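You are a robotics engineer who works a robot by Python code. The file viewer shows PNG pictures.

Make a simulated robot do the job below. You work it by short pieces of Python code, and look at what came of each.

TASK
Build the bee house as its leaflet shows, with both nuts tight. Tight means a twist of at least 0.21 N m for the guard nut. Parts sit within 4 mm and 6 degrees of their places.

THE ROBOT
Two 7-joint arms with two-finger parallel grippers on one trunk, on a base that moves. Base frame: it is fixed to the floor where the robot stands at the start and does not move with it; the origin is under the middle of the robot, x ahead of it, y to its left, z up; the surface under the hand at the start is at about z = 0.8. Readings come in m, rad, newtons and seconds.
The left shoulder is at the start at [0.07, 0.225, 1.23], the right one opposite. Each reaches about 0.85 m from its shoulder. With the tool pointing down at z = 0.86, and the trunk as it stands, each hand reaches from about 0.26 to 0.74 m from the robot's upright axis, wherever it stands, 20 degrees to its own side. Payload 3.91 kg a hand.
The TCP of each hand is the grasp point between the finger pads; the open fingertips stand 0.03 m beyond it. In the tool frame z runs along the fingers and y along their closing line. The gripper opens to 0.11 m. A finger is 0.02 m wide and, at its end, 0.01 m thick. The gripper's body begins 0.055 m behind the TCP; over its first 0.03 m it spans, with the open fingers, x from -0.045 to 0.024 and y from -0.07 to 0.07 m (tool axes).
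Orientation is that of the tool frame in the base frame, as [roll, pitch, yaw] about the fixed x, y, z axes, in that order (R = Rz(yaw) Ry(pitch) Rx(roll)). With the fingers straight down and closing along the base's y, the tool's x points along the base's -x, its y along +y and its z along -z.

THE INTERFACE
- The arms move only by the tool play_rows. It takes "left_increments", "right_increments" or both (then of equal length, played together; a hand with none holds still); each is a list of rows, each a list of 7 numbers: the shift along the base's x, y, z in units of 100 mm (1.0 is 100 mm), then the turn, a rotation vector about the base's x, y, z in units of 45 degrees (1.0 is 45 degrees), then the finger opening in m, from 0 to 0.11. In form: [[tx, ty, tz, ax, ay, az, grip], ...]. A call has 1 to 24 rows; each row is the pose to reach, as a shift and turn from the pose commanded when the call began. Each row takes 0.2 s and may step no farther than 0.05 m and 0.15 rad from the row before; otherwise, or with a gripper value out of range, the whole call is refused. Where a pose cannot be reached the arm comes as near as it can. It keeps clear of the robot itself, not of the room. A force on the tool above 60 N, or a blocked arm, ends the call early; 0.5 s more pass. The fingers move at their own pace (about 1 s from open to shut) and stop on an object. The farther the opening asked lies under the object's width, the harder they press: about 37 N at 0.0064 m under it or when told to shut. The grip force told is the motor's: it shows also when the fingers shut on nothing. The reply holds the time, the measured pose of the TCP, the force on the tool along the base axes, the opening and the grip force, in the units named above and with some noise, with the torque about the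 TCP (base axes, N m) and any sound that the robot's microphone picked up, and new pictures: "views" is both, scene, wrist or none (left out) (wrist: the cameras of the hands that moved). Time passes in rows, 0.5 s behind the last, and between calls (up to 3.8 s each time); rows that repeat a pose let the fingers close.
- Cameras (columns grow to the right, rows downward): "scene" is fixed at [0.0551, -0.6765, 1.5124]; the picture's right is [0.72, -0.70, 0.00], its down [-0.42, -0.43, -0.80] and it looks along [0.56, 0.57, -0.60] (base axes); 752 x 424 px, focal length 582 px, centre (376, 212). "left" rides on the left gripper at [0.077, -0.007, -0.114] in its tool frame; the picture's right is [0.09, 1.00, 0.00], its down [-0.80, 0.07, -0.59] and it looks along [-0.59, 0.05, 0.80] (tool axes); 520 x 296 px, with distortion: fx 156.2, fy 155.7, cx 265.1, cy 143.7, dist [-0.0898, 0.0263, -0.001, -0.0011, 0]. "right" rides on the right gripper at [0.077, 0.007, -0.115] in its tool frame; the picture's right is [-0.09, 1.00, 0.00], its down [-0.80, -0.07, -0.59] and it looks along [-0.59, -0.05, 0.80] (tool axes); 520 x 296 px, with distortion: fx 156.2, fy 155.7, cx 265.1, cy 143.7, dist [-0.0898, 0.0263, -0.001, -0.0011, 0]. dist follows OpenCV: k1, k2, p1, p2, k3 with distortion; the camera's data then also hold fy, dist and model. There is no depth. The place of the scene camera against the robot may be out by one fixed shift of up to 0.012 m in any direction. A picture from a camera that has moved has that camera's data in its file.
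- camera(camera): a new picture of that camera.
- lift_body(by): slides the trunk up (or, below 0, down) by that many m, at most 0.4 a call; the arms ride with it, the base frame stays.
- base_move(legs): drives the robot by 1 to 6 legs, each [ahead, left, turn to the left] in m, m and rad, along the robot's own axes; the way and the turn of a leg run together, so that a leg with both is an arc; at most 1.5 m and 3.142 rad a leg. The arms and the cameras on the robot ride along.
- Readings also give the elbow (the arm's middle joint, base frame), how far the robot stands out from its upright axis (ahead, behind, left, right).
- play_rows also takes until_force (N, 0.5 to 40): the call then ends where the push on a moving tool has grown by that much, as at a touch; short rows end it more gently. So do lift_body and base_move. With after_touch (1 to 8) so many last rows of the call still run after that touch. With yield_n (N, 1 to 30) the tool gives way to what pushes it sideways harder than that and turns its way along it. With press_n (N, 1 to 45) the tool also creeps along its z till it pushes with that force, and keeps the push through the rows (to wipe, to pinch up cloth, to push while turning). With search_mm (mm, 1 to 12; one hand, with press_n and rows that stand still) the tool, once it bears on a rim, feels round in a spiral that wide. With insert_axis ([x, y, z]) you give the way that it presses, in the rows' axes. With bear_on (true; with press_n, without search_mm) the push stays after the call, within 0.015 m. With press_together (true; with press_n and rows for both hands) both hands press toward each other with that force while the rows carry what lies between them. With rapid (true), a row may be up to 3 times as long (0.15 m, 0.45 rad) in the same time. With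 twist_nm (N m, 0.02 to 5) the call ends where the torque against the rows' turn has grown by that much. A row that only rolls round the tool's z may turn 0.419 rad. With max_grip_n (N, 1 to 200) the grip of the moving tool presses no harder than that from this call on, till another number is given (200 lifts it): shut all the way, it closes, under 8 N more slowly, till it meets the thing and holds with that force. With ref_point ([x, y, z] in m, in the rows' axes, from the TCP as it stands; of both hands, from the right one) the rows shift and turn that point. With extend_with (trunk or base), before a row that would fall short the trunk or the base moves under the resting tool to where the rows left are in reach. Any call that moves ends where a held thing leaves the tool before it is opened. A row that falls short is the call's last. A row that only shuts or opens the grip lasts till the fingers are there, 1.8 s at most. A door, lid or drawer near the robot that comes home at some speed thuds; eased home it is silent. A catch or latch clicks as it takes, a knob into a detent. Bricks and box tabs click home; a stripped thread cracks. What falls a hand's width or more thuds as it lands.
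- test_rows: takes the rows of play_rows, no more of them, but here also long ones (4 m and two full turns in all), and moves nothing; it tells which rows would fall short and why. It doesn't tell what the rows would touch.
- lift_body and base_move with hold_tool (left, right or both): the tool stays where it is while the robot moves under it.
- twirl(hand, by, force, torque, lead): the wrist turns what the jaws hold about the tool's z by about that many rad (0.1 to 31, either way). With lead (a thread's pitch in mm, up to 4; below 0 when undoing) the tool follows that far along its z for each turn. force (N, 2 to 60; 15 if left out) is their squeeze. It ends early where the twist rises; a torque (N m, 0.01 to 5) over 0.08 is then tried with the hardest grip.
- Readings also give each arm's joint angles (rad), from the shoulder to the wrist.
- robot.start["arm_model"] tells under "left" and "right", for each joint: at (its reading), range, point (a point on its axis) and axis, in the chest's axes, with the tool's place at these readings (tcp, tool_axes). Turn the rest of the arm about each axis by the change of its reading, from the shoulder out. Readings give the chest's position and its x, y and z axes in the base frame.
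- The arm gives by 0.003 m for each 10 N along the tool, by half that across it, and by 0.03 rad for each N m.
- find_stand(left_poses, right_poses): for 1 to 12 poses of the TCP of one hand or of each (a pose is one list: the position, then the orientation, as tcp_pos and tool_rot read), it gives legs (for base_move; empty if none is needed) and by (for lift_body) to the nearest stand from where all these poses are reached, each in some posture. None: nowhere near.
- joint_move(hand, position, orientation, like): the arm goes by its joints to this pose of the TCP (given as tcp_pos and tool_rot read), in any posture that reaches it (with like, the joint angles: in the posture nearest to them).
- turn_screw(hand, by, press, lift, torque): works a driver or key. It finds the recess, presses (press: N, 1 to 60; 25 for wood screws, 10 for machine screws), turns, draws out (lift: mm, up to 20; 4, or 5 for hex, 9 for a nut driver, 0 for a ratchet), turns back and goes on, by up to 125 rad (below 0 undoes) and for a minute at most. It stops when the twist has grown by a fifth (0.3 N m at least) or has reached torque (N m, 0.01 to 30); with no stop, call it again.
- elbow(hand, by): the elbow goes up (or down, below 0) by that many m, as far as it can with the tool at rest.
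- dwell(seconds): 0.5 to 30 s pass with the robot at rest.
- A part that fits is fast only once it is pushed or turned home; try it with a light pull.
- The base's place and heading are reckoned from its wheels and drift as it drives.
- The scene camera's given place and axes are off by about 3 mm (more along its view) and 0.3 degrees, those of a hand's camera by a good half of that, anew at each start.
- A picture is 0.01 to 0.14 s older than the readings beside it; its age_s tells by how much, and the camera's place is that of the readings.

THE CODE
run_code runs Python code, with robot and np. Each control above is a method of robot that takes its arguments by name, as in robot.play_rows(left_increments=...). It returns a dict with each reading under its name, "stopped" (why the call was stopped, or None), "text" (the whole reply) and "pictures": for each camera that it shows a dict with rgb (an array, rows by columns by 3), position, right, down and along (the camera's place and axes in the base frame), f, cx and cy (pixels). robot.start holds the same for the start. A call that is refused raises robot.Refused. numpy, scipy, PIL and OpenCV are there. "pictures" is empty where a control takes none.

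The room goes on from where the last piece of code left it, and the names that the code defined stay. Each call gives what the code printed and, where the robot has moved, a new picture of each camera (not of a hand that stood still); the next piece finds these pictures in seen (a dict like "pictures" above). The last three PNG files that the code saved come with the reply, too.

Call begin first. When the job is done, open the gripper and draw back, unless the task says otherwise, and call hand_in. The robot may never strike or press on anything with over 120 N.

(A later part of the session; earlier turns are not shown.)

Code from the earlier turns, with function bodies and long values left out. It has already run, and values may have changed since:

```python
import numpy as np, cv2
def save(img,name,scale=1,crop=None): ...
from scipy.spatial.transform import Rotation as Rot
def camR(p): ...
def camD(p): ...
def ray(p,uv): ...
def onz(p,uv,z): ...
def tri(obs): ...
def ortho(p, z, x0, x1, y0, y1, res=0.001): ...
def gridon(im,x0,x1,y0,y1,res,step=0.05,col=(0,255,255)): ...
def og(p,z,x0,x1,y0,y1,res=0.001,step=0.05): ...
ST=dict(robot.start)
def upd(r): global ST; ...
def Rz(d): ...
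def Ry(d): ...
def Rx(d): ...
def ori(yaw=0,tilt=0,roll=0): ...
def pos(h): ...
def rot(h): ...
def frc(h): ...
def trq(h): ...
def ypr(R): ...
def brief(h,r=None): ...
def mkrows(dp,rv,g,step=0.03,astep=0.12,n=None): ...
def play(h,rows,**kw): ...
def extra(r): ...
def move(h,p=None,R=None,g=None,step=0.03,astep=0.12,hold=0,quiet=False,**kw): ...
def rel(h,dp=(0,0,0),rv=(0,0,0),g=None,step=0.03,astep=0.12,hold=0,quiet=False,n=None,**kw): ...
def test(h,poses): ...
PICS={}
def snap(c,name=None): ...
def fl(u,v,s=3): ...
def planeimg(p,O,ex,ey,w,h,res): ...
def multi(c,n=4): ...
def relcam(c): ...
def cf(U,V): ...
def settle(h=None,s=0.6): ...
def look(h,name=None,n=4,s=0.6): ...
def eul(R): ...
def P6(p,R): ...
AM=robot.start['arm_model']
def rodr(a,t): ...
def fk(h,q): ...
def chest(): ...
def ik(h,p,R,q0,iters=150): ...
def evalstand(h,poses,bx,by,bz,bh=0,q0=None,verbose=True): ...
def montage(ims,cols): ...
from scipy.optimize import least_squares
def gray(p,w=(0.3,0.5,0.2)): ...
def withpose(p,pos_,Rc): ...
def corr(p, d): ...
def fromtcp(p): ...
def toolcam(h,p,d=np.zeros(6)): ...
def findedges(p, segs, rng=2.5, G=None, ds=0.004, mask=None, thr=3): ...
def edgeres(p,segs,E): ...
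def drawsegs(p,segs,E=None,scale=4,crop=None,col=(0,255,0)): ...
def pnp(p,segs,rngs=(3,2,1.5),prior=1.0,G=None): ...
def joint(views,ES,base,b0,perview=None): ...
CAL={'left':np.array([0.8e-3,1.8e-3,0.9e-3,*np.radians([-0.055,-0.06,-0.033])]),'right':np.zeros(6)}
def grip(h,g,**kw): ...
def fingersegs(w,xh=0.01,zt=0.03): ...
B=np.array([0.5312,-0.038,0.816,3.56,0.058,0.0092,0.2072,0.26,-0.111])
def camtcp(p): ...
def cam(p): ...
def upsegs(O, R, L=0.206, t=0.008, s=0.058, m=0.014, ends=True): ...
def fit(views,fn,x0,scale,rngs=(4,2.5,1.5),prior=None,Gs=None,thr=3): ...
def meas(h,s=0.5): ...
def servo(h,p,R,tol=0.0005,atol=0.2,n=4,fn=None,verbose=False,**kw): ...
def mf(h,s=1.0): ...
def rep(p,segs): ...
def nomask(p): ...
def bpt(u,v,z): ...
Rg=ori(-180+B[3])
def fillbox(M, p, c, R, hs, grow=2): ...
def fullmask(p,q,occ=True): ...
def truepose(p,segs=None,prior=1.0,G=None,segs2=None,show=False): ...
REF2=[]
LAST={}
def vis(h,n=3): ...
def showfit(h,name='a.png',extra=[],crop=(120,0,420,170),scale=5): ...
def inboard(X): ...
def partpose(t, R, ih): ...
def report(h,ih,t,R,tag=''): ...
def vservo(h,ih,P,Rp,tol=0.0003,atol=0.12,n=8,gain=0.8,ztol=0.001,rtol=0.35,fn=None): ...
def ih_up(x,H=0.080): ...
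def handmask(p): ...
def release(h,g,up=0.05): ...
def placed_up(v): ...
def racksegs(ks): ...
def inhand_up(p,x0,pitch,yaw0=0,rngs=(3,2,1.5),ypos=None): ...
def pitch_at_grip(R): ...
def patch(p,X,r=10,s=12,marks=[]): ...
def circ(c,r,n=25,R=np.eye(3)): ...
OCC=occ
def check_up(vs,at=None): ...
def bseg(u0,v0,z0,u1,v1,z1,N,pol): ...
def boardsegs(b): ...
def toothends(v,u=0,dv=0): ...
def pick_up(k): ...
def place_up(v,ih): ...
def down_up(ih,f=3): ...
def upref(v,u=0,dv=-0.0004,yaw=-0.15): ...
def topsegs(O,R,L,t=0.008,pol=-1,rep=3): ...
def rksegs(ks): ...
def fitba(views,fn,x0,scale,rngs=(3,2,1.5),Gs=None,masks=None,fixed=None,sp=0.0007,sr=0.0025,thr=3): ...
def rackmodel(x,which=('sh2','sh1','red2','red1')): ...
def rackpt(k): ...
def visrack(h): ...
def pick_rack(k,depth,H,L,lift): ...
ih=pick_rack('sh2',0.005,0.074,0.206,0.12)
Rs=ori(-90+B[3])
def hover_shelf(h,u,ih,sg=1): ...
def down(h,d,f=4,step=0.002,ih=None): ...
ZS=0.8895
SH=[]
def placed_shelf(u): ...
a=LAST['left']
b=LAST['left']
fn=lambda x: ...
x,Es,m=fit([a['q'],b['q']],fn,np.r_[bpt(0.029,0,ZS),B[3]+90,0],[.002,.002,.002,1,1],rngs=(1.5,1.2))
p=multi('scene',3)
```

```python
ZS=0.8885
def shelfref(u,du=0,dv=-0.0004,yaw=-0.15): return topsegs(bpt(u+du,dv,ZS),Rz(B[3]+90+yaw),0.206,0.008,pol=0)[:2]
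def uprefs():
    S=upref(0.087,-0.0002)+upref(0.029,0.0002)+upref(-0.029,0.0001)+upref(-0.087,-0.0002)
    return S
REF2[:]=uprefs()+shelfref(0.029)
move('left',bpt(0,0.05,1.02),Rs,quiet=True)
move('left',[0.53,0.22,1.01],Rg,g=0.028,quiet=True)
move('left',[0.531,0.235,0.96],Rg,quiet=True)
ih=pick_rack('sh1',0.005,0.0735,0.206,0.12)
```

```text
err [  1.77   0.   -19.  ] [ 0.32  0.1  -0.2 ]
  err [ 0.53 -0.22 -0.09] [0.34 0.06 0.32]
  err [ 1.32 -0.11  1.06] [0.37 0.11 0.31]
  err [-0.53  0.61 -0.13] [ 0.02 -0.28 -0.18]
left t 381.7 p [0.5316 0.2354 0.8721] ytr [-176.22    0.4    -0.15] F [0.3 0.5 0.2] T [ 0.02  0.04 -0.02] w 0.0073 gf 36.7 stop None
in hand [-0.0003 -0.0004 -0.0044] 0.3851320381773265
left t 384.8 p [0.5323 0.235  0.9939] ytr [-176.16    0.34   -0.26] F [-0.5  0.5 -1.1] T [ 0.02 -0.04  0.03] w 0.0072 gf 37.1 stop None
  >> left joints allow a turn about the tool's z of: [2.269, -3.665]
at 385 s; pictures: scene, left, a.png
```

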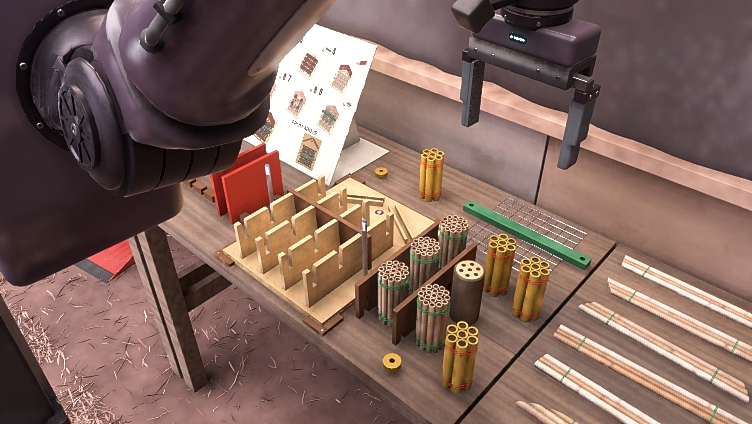

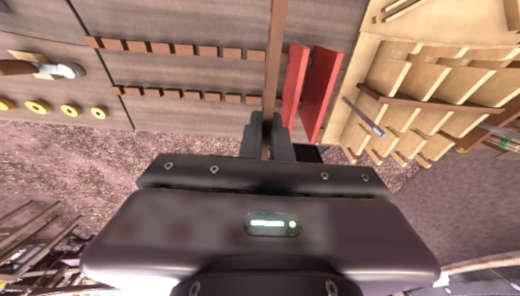

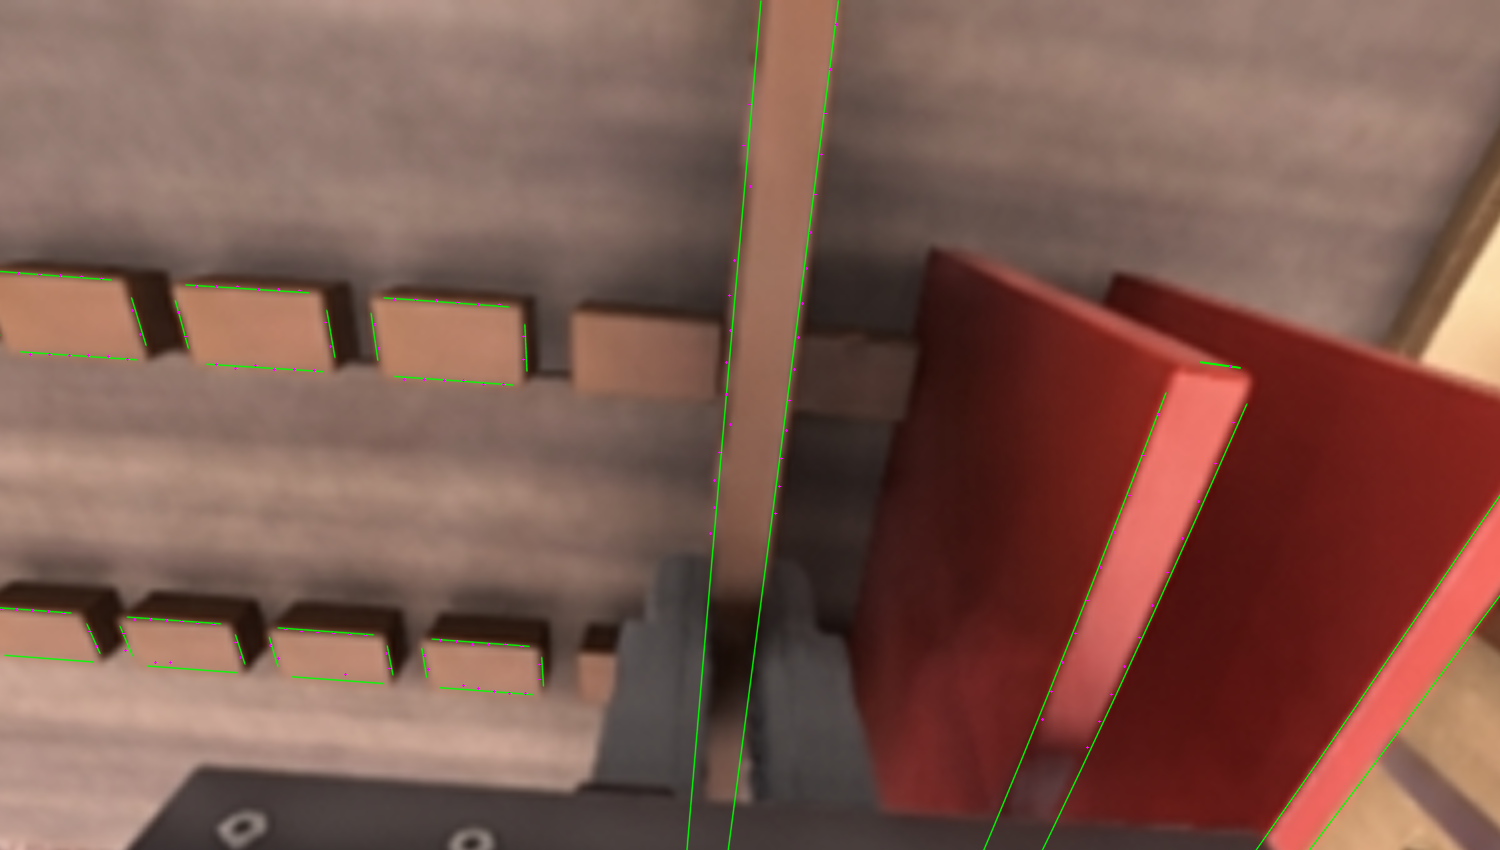

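```python
move('left',[0.53,0.22,1.05],Rg,quiet=True)
move('left',bpt(0.06,0.03,1.055),Rs,quiet=True); move('left',bpt(0.087,0,1.04),Rs,quiet=True)
move('left',bpt(0.087,0,1.0),Rs,until_force=5)
hover_shelf('left',0.087,ih)
s=down('left',0.032,ih=ih)
```

```text
left t 392.7 p [ 0.6188 -0.0347  0.9989] ytr [-86.26   0.17  -0.03] F [-0.2 -0.1 -1.9] T [-0.03  0.03 -0.02] w 0.0072 gf 37.0 stop None
  >> left joints allow a turn about the tool's z of: [4.712, -1.745]
  err [-0.63  1.31 -9.64] [-0.46 -0.1  -0.27]
  err [0.9  0.1  0.36] [ 0.14 -0.19 -0.24]
  err [  0.87   0.06 -27.21] [ 0.14 -0.18 -0.26]
  err [-0.45 -1.36  0.8 ] [-0.24  0.13  0.24]
  err [ 0.12 -0.3   0.62] [-0.25  0.16  0.25]
free [-0.11 -0.33 -0.39] [ 0.02 -0.02  0.02]
 part uvz [ 86.46  -0.53 862.3 ] rot [89.77 -0.02 -0.65]
at 402 s; pictures: scene, left, a.png
```

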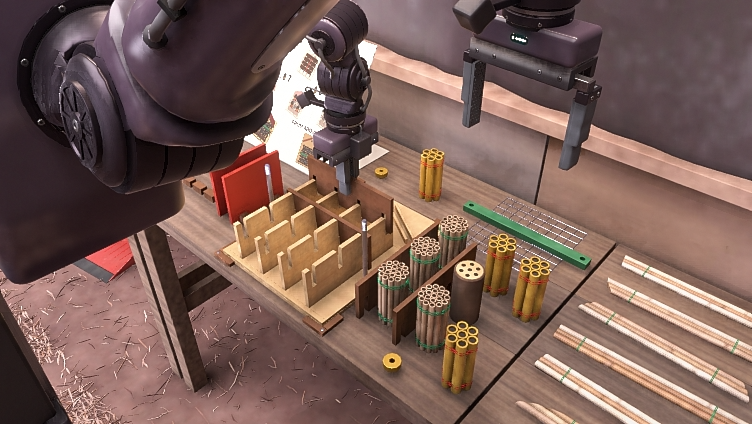

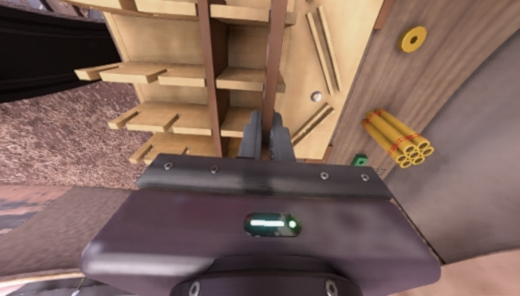

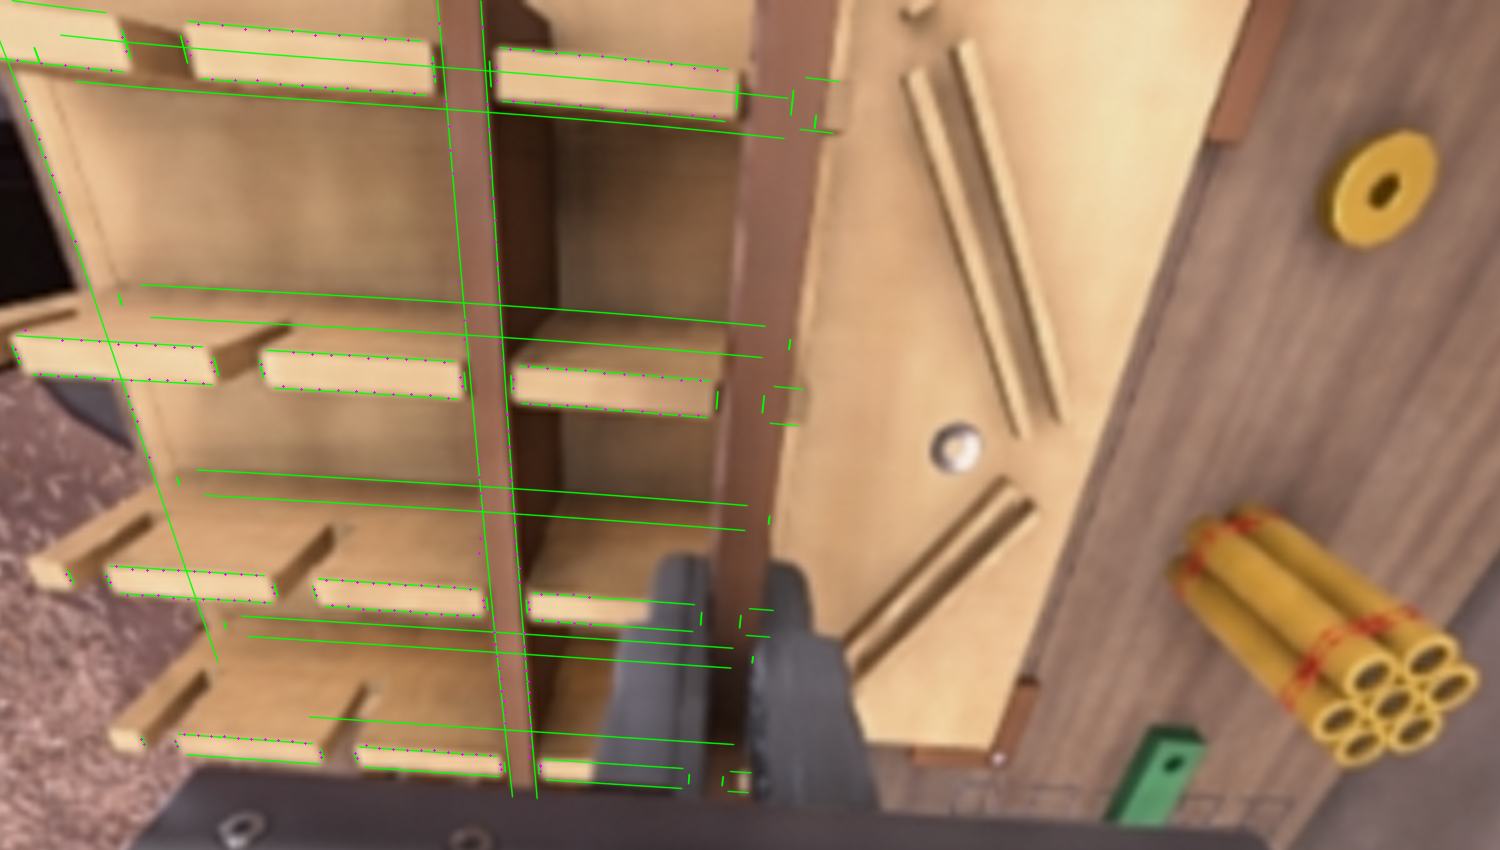

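```python
rel('left',(0.0004,0,0),quiet=True)
s=down('left',0.048,ih=ih)
s=down('left',0.005,f=7,step=0.001,ih=ih)
```

```text
stopped [ 0.89 -1.32 -0.48] [-0.07 -0.03 -0.04]
 part uvz [ 85.69  -0.26 814.79] rot [89.72 -0.26  0.4 ]
stopped [ 0.96 -1.18 -0.37] [-0.08 -0.08 -0.04]
 part uvz [ 85.74  -0.29 814.87] rot [89.7  -0.25  0.38]
at 412 s; pictures: scene, left
```

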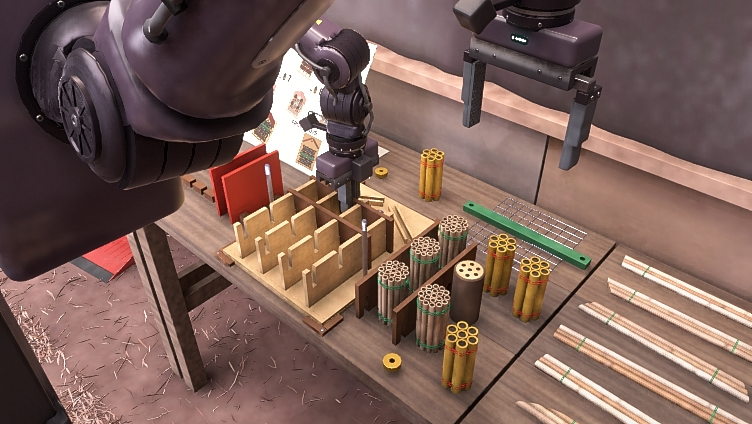

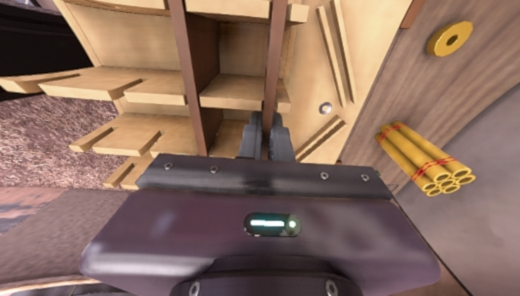

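```python
release('left',0.02,0.07); placed_shelf(0.087); REF2[:]=uprefs()+shelfref(0.029)+shelfref(0.087)
move('left',bpt(0.16,0.02,0.96),Rs,g=0.11,quiet=True); grip('left',0.11); vis('left'); PICS['roof0']=LAST['left']
move('left',bpt(0.16,-0.09,0.96),Rs,quiet=True); vis('left'); PICS['roof1']=LAST['left']
save(montage([PICS[k]['rgb'][:160,110:420] for k in('roof0','roof1')],1),'a.png',4.5)
move('left',bpt(0.05,0.0,1.04),Rs,quiet=True)
move('left',[0.50,0.32,1.04],Rg,quiet=True); brief('left')
print(ST['right_joint angles'])
VR=[([0.60,-0.12,1.03],30,0),([0.54,-0.02,1.01],94,0),([0.62,-0.03,1.01],94,0),([0.52,-0.04,1.01],140,0),([0.53,-0.04,1.01],184,0),([0.52,-0.05,1.01],230,0),([0.55,-0.06,1.01],274,0)]
evalstand('right',[(p,ori(y,t)) for p,y,t in VR[:4]],0.13,-0.08,1.33)
r=test('right',[(p,ori(y,t)) for p,y,t in VR[:4]])
```

```text
left t 416.6 p [ 0.6182 -0.0328  0.9532] ytr [-86.61   0.4   -0.15] F [0.7 0.5 0.1] T [ 0.   -0.02  0.01] w 0.0202 gf 0.2 stop None
left t 426.8 p [0.5    0.3195 1.0389] ytr [-176.22    0.06    0.03] F [ 0.  -0.5  0. ] T [ 0.03 -0.03  0.03] w 0.1102 gf 0.0 stop None
[-0.183, 2.321, 0.389, 2.061, -1.281, 0.691, 2.393]
[0.6, -0.12, 1.03] [30. -0.  0.] err 0.1557 q [-1.15  2.57  1.09  1.74 -1.12  0.22  2.48] margin 0.00 j1 elbow [ 0.45 -0.46  1.43]
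[0.54, -0.02, 1.01] [94. -0.  0.] err 0.2603 q [-1.15  2.57  1.16  1.85 -1.1   0.14  1.67] margin 0.00 j1 elbow [ 0.45 -0.46  1.43]
[0.62, -0.03, 1.01] [94. -0.  0.] err 0.2788 q [-1.15  2.57  1.11  1.62 -1.08  0.22  1.46] margin 0.00 j1 elbow [ 0.45 -0.46  1.43]
[0.52, -0.04, 1.01] [140.  -0.   0.] err 0.2327 q [-1.15  2.57  1.16  1.92 -1.1   0.12  0.89] margin 0.00 j1 elbow [ 0.45 -0.46  1.43]
right hand would fall short: row 1, 2, 3, 4 (row 1: joint 1, 2 at its end (1 is at the shoulder); short by 0.101 m and 0.14 rad; another posture of the arm reaches the last pose; with extend_with the robot looks for a place from which the rows are in reach)
at 427 s; pictures: scene, left, a.png
```

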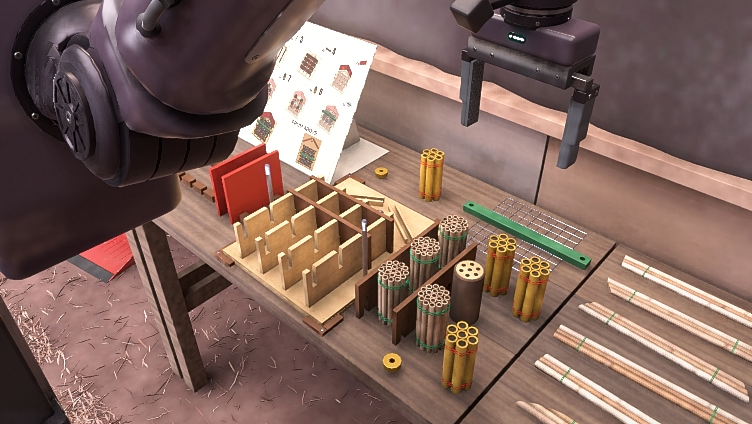

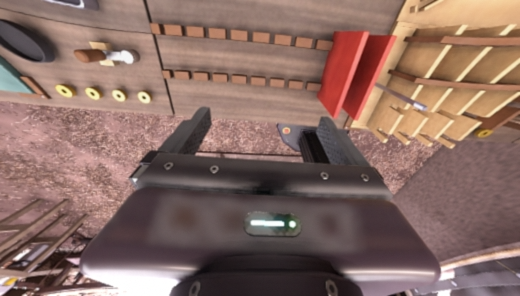

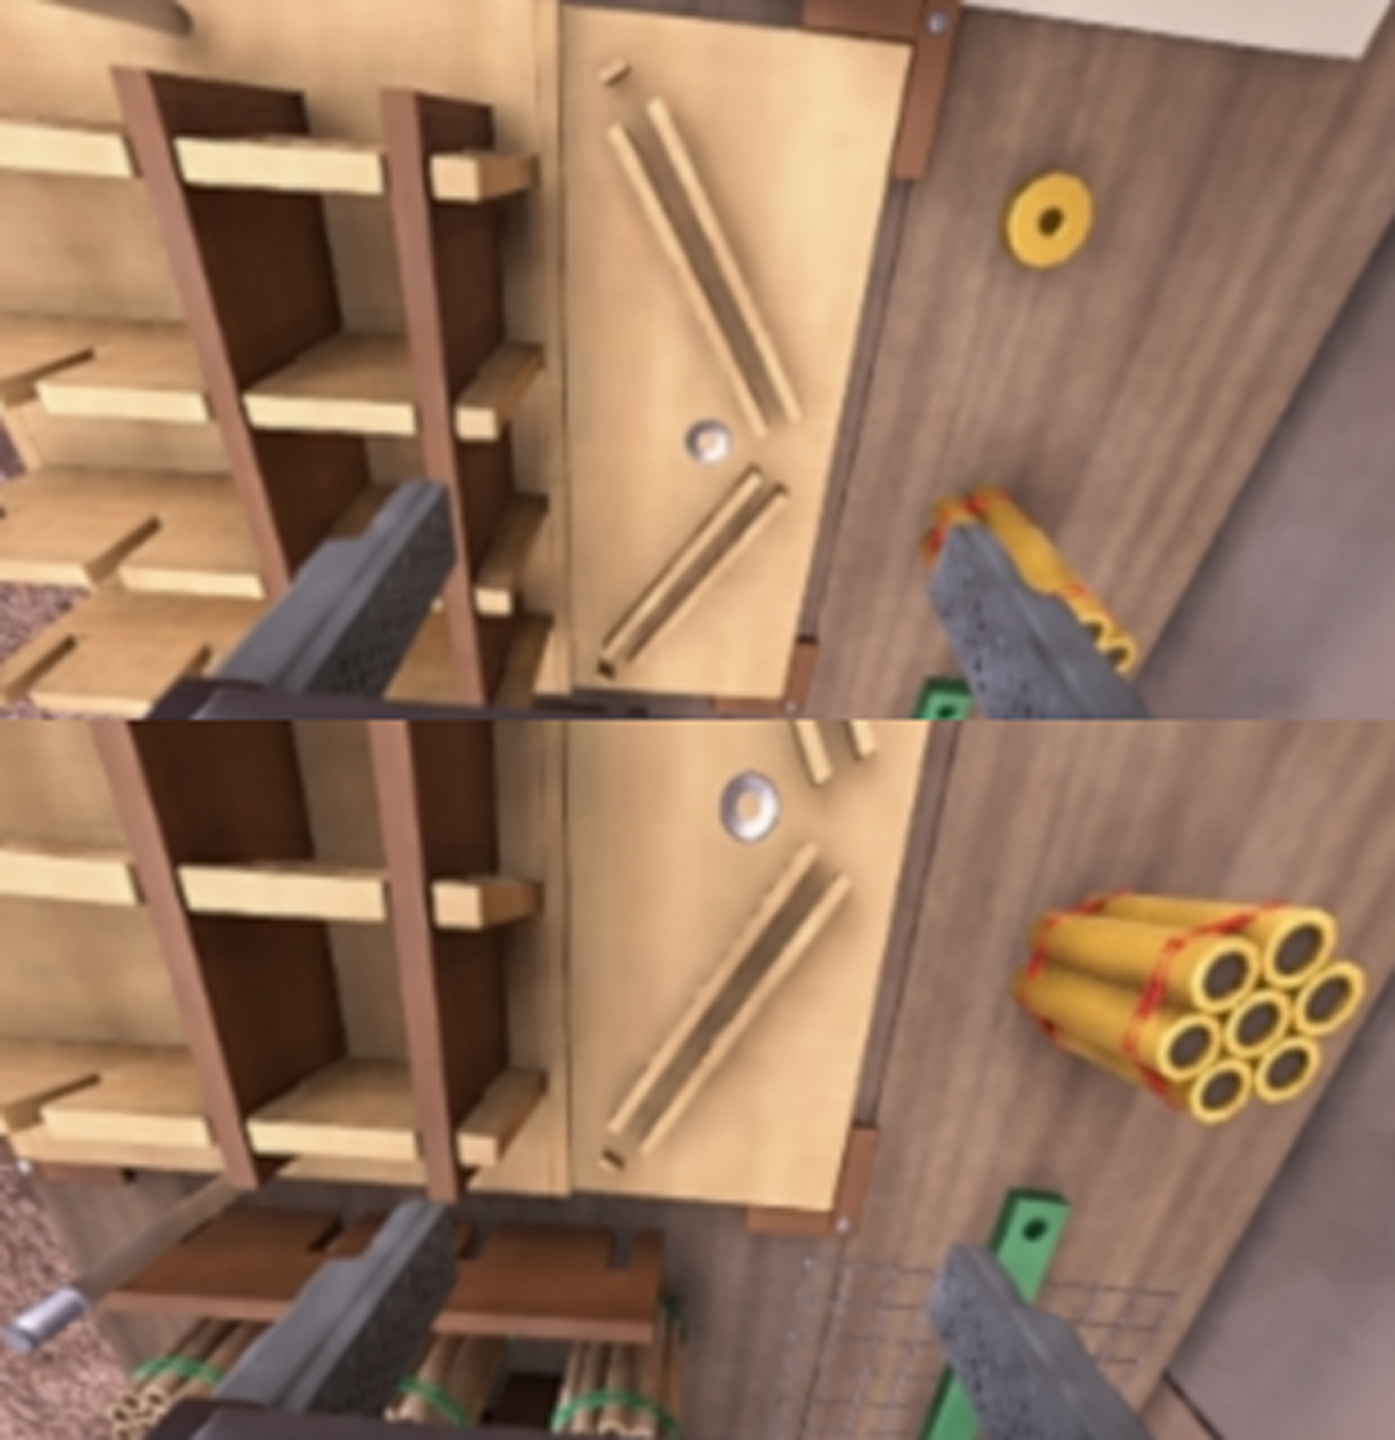

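```python
c,C=chest(); rng=np.random.default_rng(0); rg=np.array(AM['right']['range']); sols=[]
for tgt in [([0.53,-0.04,1.0],ori(94)),([0.55,-0.36,1.17],ori(20))]:
    print(tgt[0]); sols=[]
    for i in range(25):
        q,e,mg,el=ik('right',C.T@(np.array(tgt[0])-c),C.T@tgt[1],rg[:,0]+rng.random(7)*(rg[:,1]-rg[:,0]),100)
        if e<1e-3 and not any(np.abs(q-s).max()<0.3 for s in sols): sols.append(q); print(np.round(q,2),round(mg.min(),2),np.round(C@el+c,2))
print(pos('right'),ST['right_elbow'],ST['chest position'])
```

```text
[0.53, -0.04, 1.0]
[ 1.86  0.   -2.07  1.68 -1.05  0.25  1.6 ] 0.41 [ 0.48 -0.29  1.4 ]
[0.55, -0.36, 1.17]
[-0.47  2.36  0.55  2.03 -1.17  0.58  2.2 ] 0.2 [ 0.31 -0.51  1.5 ]
[ 2.51  0.9  -2.36  2.01 -1.37  0.49  2.15] 0.1 [ 0.32 -0.54  1.47]
[ 0.5322 -0.3989  1.2206] [0.2561, -0.5184, 1.5203] [0.1333, -0.0782, 1.317]
at 427 s; pictures: none, as the robot has not moved
```

```python
tp=[0.50,-0.40,1.15]
q,e,mg,el=ik('right',C.T@(np.array(tp)-c),C.T@ori(20),[2.4,0.9,-2.3,2.0,-1.3,0.5,2.1],100); print(q,e,mg)
qa=np.array(ST['right_joint angles'])
for s in np.linspace(0,1,7):
    pp,RR,pts,_=fk('right',qa+(q-qa)*s); print(np.round(C@pp+c,2),np.round(C@pts[3]+c,2))
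try:
    r=upd(robot.joint_move(hand='right',position=tp,orientation=eul(ori(20)),like=[float(a) for a in q])); brief('right'); extra(r); print(ST['right_joint angles'])
except robot.Refused as ex: print('refused',ex)
```

```text
[ 2.6471  1.1368 -2.4692  2.1664 -1.4661  0.3891  2.0801] 0.000600065193791501 [0.3199 1.4288 0.0965 0.3468 0.     1.618  0.9218]
[ 0.52 -0.4   1.22] [ 0.25 -0.52  1.52]
[ 0.49 -0.48  1.22] [ 0.17 -0.57  1.47]
[ 0.47 -0.48  1.18] [ 0.14 -0.59  1.39]
[ 0.48 -0.42  1.14] [ 0.17 -0.61  1.33]
[ 0.49 -0.37  1.13] [ 0.22 -0.61  1.32]
[ 0.5  -0.35  1.13] [ 0.27 -0.6   1.36]
[ 0.5  -0.4   1.15] [ 0.27 -0.58  1.43]
right t 433.7 p [ 0.5021 -0.3985  1.1515] ytr [19.74  0.06 -0.09] F [ 0.2 -0.2  0.5] T [-0.03 -0.02  0.01] w 0.1099 gf 0.0 stop None
[2.747, 1.157, -2.553, 2.206, -1.461, 0.396, 2.082]
at 434 s; pictures: scene, right
```

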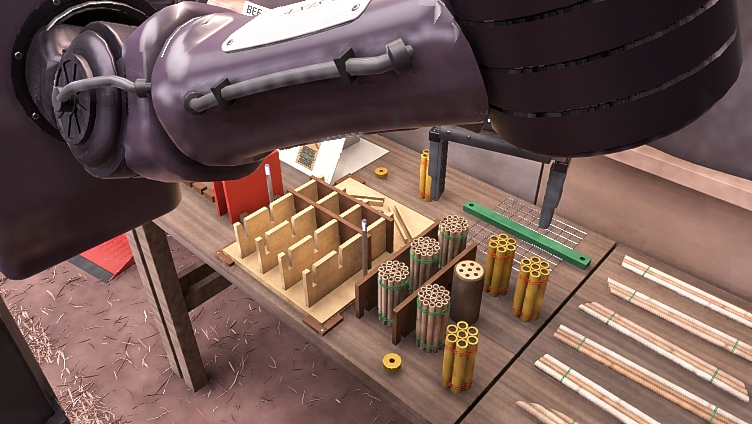

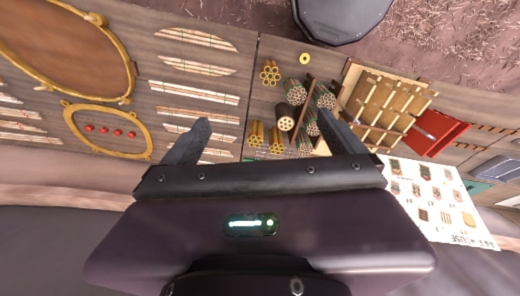

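```python
VR=[([0.60,-0.14,1.03],30,0,0),([0.54,-0.02,1.01],94,0,0),([0.60,-0.03,1.0],94,0,0),([0.52,-0.04,1.01],140,0,0),([0.53,-0.04,1.0],184,0,0),([0.52,-0.05,1.01],230,0,0),([0.55,-0.06,1.01],274,0,0),([0.53,-0.05,1.01],184,0,20),([0.53,-0.06,1.03],184,-15,0),([0.54,-0.1,1.0],184,0,0)]
r=test('right',[(p,ori(y,t)) for p,y,t,ro in VR[:4]])
for i,(p,y,t,ro) in enumerate(VR):
    r=move('right',p,ori(y,t,ro),quiet=True)
    if r['stopped']: break
    p=look('right','CR%d'%i); q,t,R,ne,m=truepose(p,segs2=REF2,prior=0.3); ct,cR=camtcp(p)
    print(i,np.round(t*1e3,1),np.round(ypr(R),2),'| read-vis',np.round((p['tcp']-t)*1e3,1),np.round(ypr(p['R'])-ypr(R),2),'| cam-vis',np.round((ct-t)*1e3,1),np.round(ypr(cR)-ypr(R),2),ne,round(m,2))
LAST['right']=PICS['CR4']; showfit('right')
```

```text
every row is in reach
0 [ 599.3 -138.4 1027.7] [30.13 -0.12  0.24] | read-vis [-0.4 -1.7  1.3] [-0.02  0.06 -0.33] | cam-vis [-2.6 -3.1  1.1] [-0.17  0.05 -0.4 ] 491 0.11
1 [ 537.9  -18.3 1010.1] [94.04 -0.52  0.41] | read-vis [ 2.4 -1.6 -0.2] [ 0.07  0.17 -0.15] | cam-vis [ 1.5 -0.5 -0.8] [ 0.03  0.21 -0.19] 523 0.2
2 [ 597.6  -30.3 1001.1] [94.12  0.26 -0.02] | read-vis [ 2.3 -0.7 -0.3] [ 0.1  -0.03 -0.19] | cam-vis [ 1.6 -0.8 -1.3] [-0.03 -0.07 -0.12] 509 0.2
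3 [ 517.1  -41.9 1009.2] [139.75   0.29   0.12] | read-vis [2.  1.6 0.3] [-0.03 -0.46 -0.16] | cam-vis [1.4 2.4 0.3] [-0.05 -0.36 -0.15] 526 0.18
4 [ 529.2  -42.7 1000.1] [-175.93    0.34    0.04] | read-vis [ 0.9  4.6 -0.9] [ 0.05 -0.17  0.16] | cam-vis [ 0.5  3.6 -0.9] [-0.01 -0.31  0.13] 509 0.2
5 [ 522.   -55.8 1009.7] [-130.15   -0.09   -0.48] | read-vis [-0.8  4.  -1.5] [-0.12  0.15  0.27] | cam-vis [-1.8  4.  -1.9] [-0.    0.09  0.3 ] 513 0.18
6 [ 553.3  -62.2 1011.5] [-85.99  -0.13  -0.27] | read-vis [-3.2  1.7  0.2] [0.07 0.24 0.3 ] | cam-vis [-4.1  2.2 -0.8] [0.02 0.19 0.18] 501 0.2
7 [ 527.8  -52.8 1011.5] [-175.9    -0.15   19.56] | read-vis [ 1.   4.6 -2.1] [0.09 0.03 0.53] | cam-vis [ 0.6  4.3 -1.3] [0.   0.14 0.44] 513 0.23
8 [ 529.7  -65.  1030.4] [-176.02  -14.33   -0.22] | read-vis [0.2 5.4 0.6] [ 0.09 -0.39  0.37] | cam-vis [-0.6  4.9 -0.6] [ 0.01 -0.43  0.23] 538 0.19
9 [ 539.4 -106.3 1000.8] [-176.01   -0.01   -0.03] | read-vis [ 0.3  4.2 -0.5] [ 0.13 -0.1   0.07] | cam-vis [0.3 4.6 0.1] [-0.01 -0.    0.08] 545 0.2
at 459 s; pictures: scene, right, a.png
```

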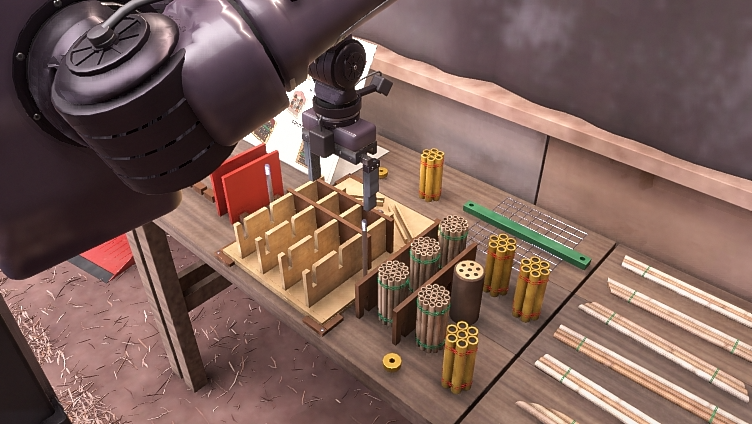

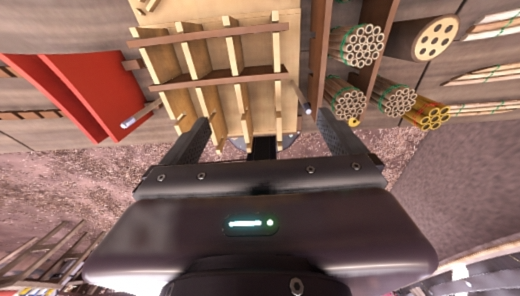

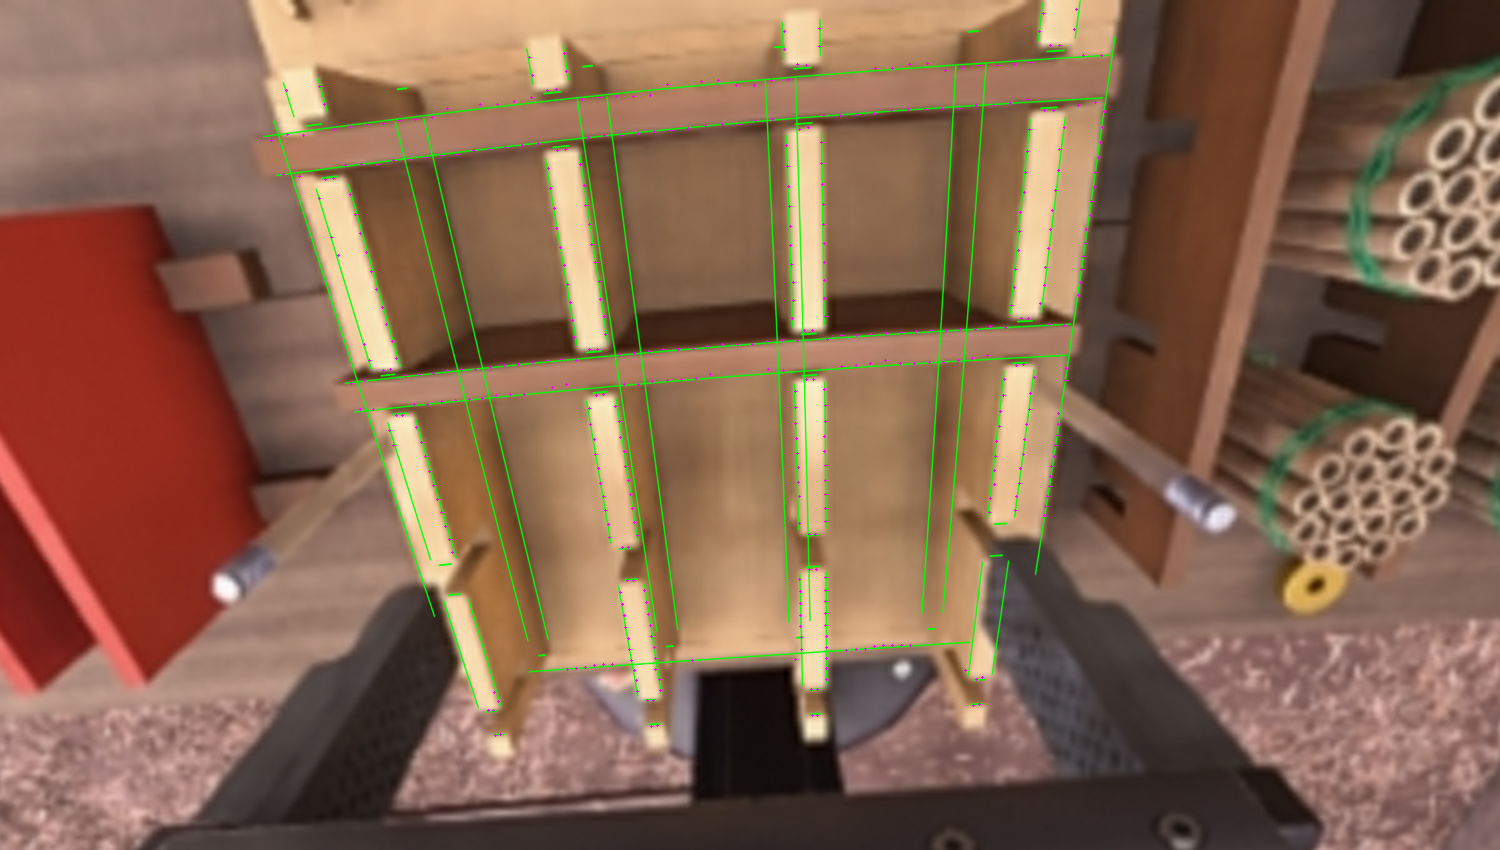

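```python
ps=[PICS['CR%d'%i] for i in range(10)]
def fmount(x):
    r=[]
    for p in ps:
        for base in(p,fromtcp(p)):
            a=corr(base,x[:6]); q=p['q']
            r+=list((a['position']+x[6:9]-q['position'])/0.0007)+list(Rot.from_matrix(camR(a).T@camR(q)).as_rotvec()/0.003)
    return np.r_[r,x[:3]/0.003,x[3:6]/0.004,x[6:9]/0.001]
s=least_squares(fmount,np.zeros(9),x_scale=1e-3); x=s.x; print(x[:3]*1e3,np.degrees(x[3:6]),x[6:]*1e3,np.sqrt(np.mean(s.fun**2)))
CAL['right']=x[:6].copy()
move('right',bpt(-0.04,0,0.97),ori(180+B[3]),g=0.04,quiet=True); grip('right',0.04); PICS['G40']=look('right')
grip('right',0.012); PICS['G12']=look('right')
save(montage([drawsegs(toolcam('right',PICS[k],CAL['right']),fingersegs(PICS[k]['grip']),None,10,(205,85,315,165)) for k in('G40','G12')],1),'a.png')
```

```text
[3.0934 0.4562 2.2273] [-0.0556 -0.0569 -0.0249] [ 1.482  -1.3343  1.8433] 1.1524778729558232
at 463 s; pictures: scene, right, a.png
```

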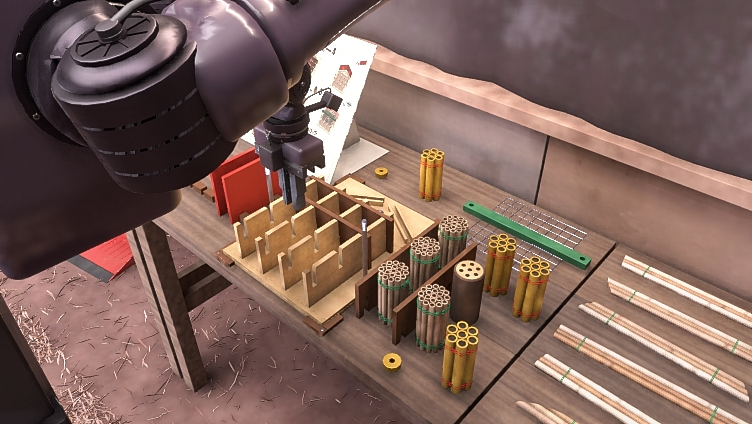

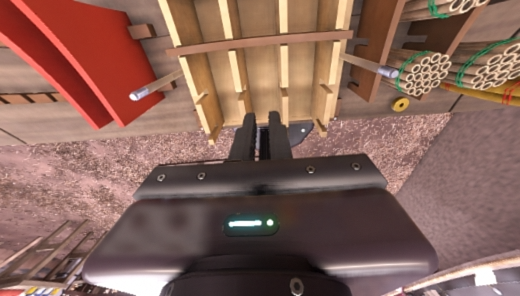

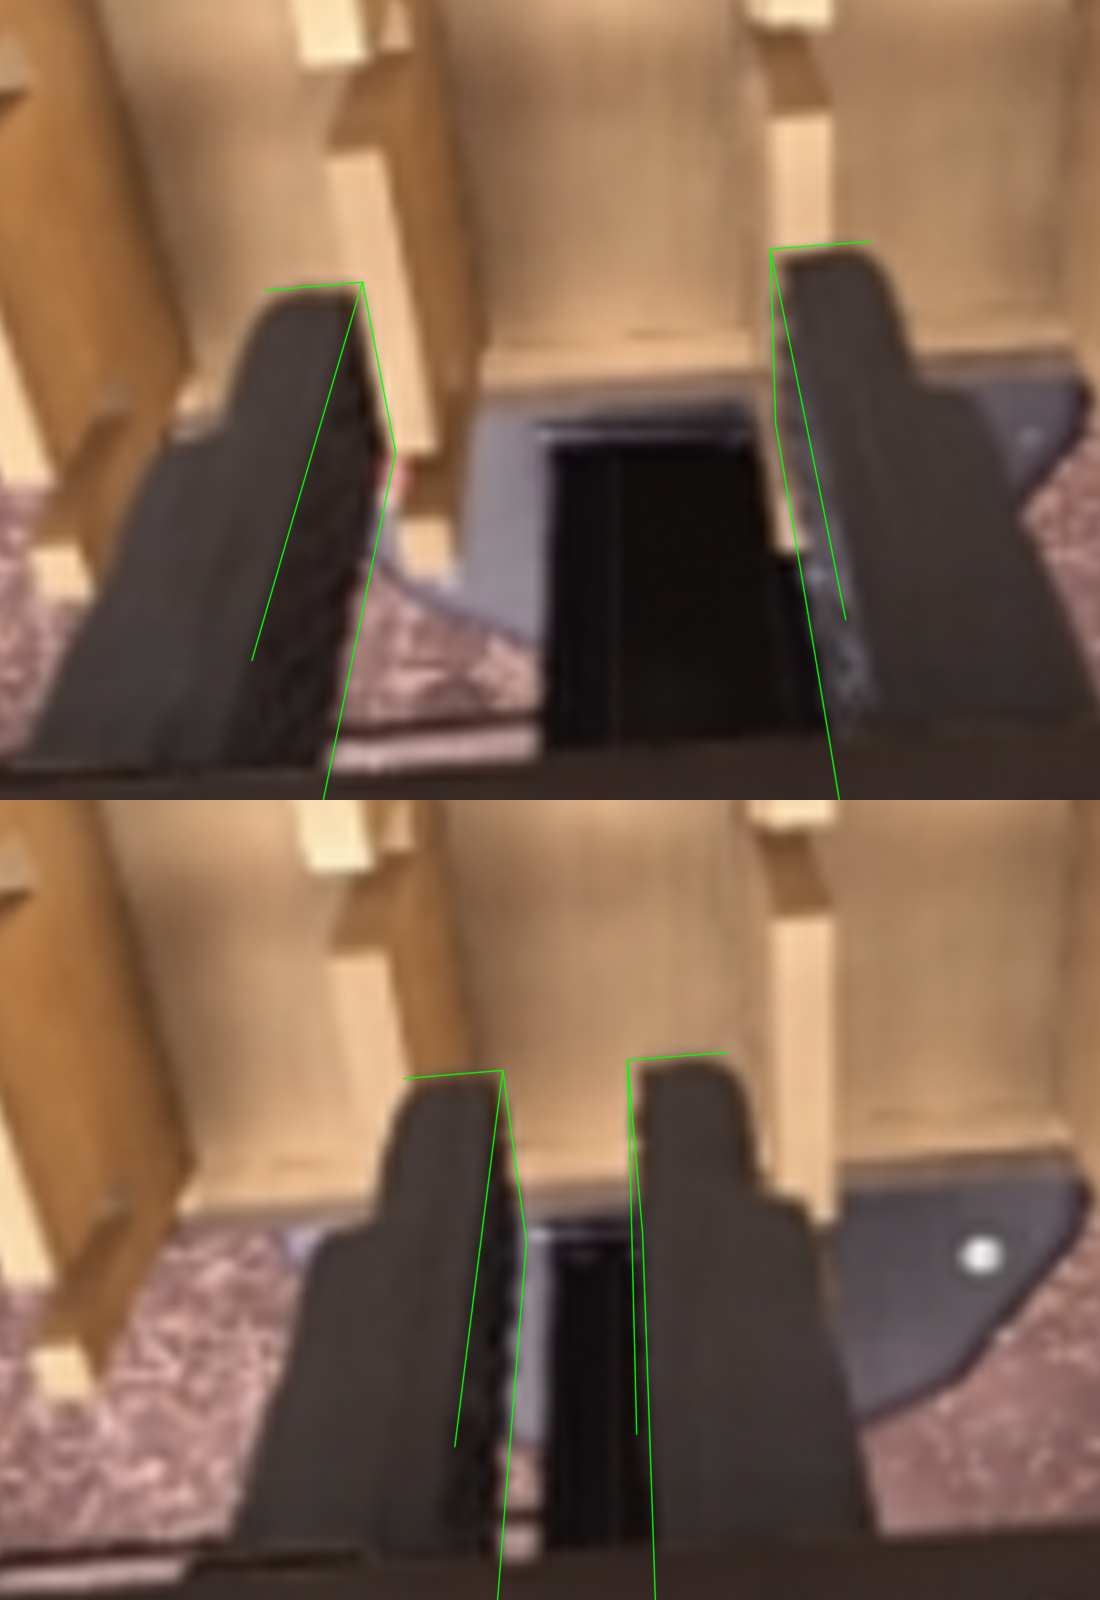

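```python
Rr=ori(180+B[3])
OFF={'left':np.zeros(3),'right':np.array([0.0015,-0.0013,0.0018])}
move('right',bpt(-0.02,-0.02,1.02),Rr,g=0.11,quiet=True); grip('right',0.11)
for i,(x,y,z) in enumerate([(0.60,-0.17,1.02),(0.61,-0.27,1.02),(0.60,-0.37,1.02),(0.69,-0.25,1.02)]):
    move('right',[x,y,z],Rr,quiet=True); p=look('right','RS%d'%i); brief('right')
    q,t,R,ne,m=truepose(p,segs2=REF2); print(t-p['tcp'],ne,m)
save(montage([PICS['RS%d'%i]['rgb'][:160,110:420] for i in(0,1)],1),'a.png',4.5)
save(montage([PICS['RS%d'%i]['rgb'][:160,110:420] for i in(2,3)],1),'b.png',4.5)
save(montage([og(PICS['RS%d'%i]['q'],0.875,0.44,0.76,-0.42,-0.14,0.0005,0.02) for i in range(3)],3),'c.png')
```

```text
right t 466.6 p [ 0.6018 -0.1695  1.0193] ytr [-176.5    -0.29   -0.03] F [0.1 0.2 0.2] T [0.03 0.01 0.  ] w 0.1096 gf 0.0 stop None
[0.0009 0.0001 0.0004] 455 0.10364243736342117
right t 468.6 p [ 0.6106 -0.269   1.0201] ytr [-176.68    0.06    0.21] F [ 0.8 -0.5 -0.7] T [ 0.    0.03 -0.03] w 0.1096 gf 0.0 stop None
[ 0.0003 -0.001   0.0045] 502 0.10573272458830371
right t 470.5 p [ 0.5993 -0.3697  1.0211] ytr [-176.39    0.17   -0.15] F [ 0.8 -0.7  0.1] T [0.   0.01 0.04] w 0.1096 gf 0.1 stop None
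[ 0.0012 -0.0012  0.0023] 530 0.10251008532004463
right t 472.8 p [ 0.6894 -0.2479  1.0204] ytr [-176.39    0.17   -0.15] F [-0.4  0.1 -0.8] T [-0.02 -0.02  0.04] w 0.1096 gf 0.0 stop None
[ 0.     -0.0001  0.0008] 249 0.19568709651139893
at 473 s; pictures: scene, right, a.png, b.png, c.png
```

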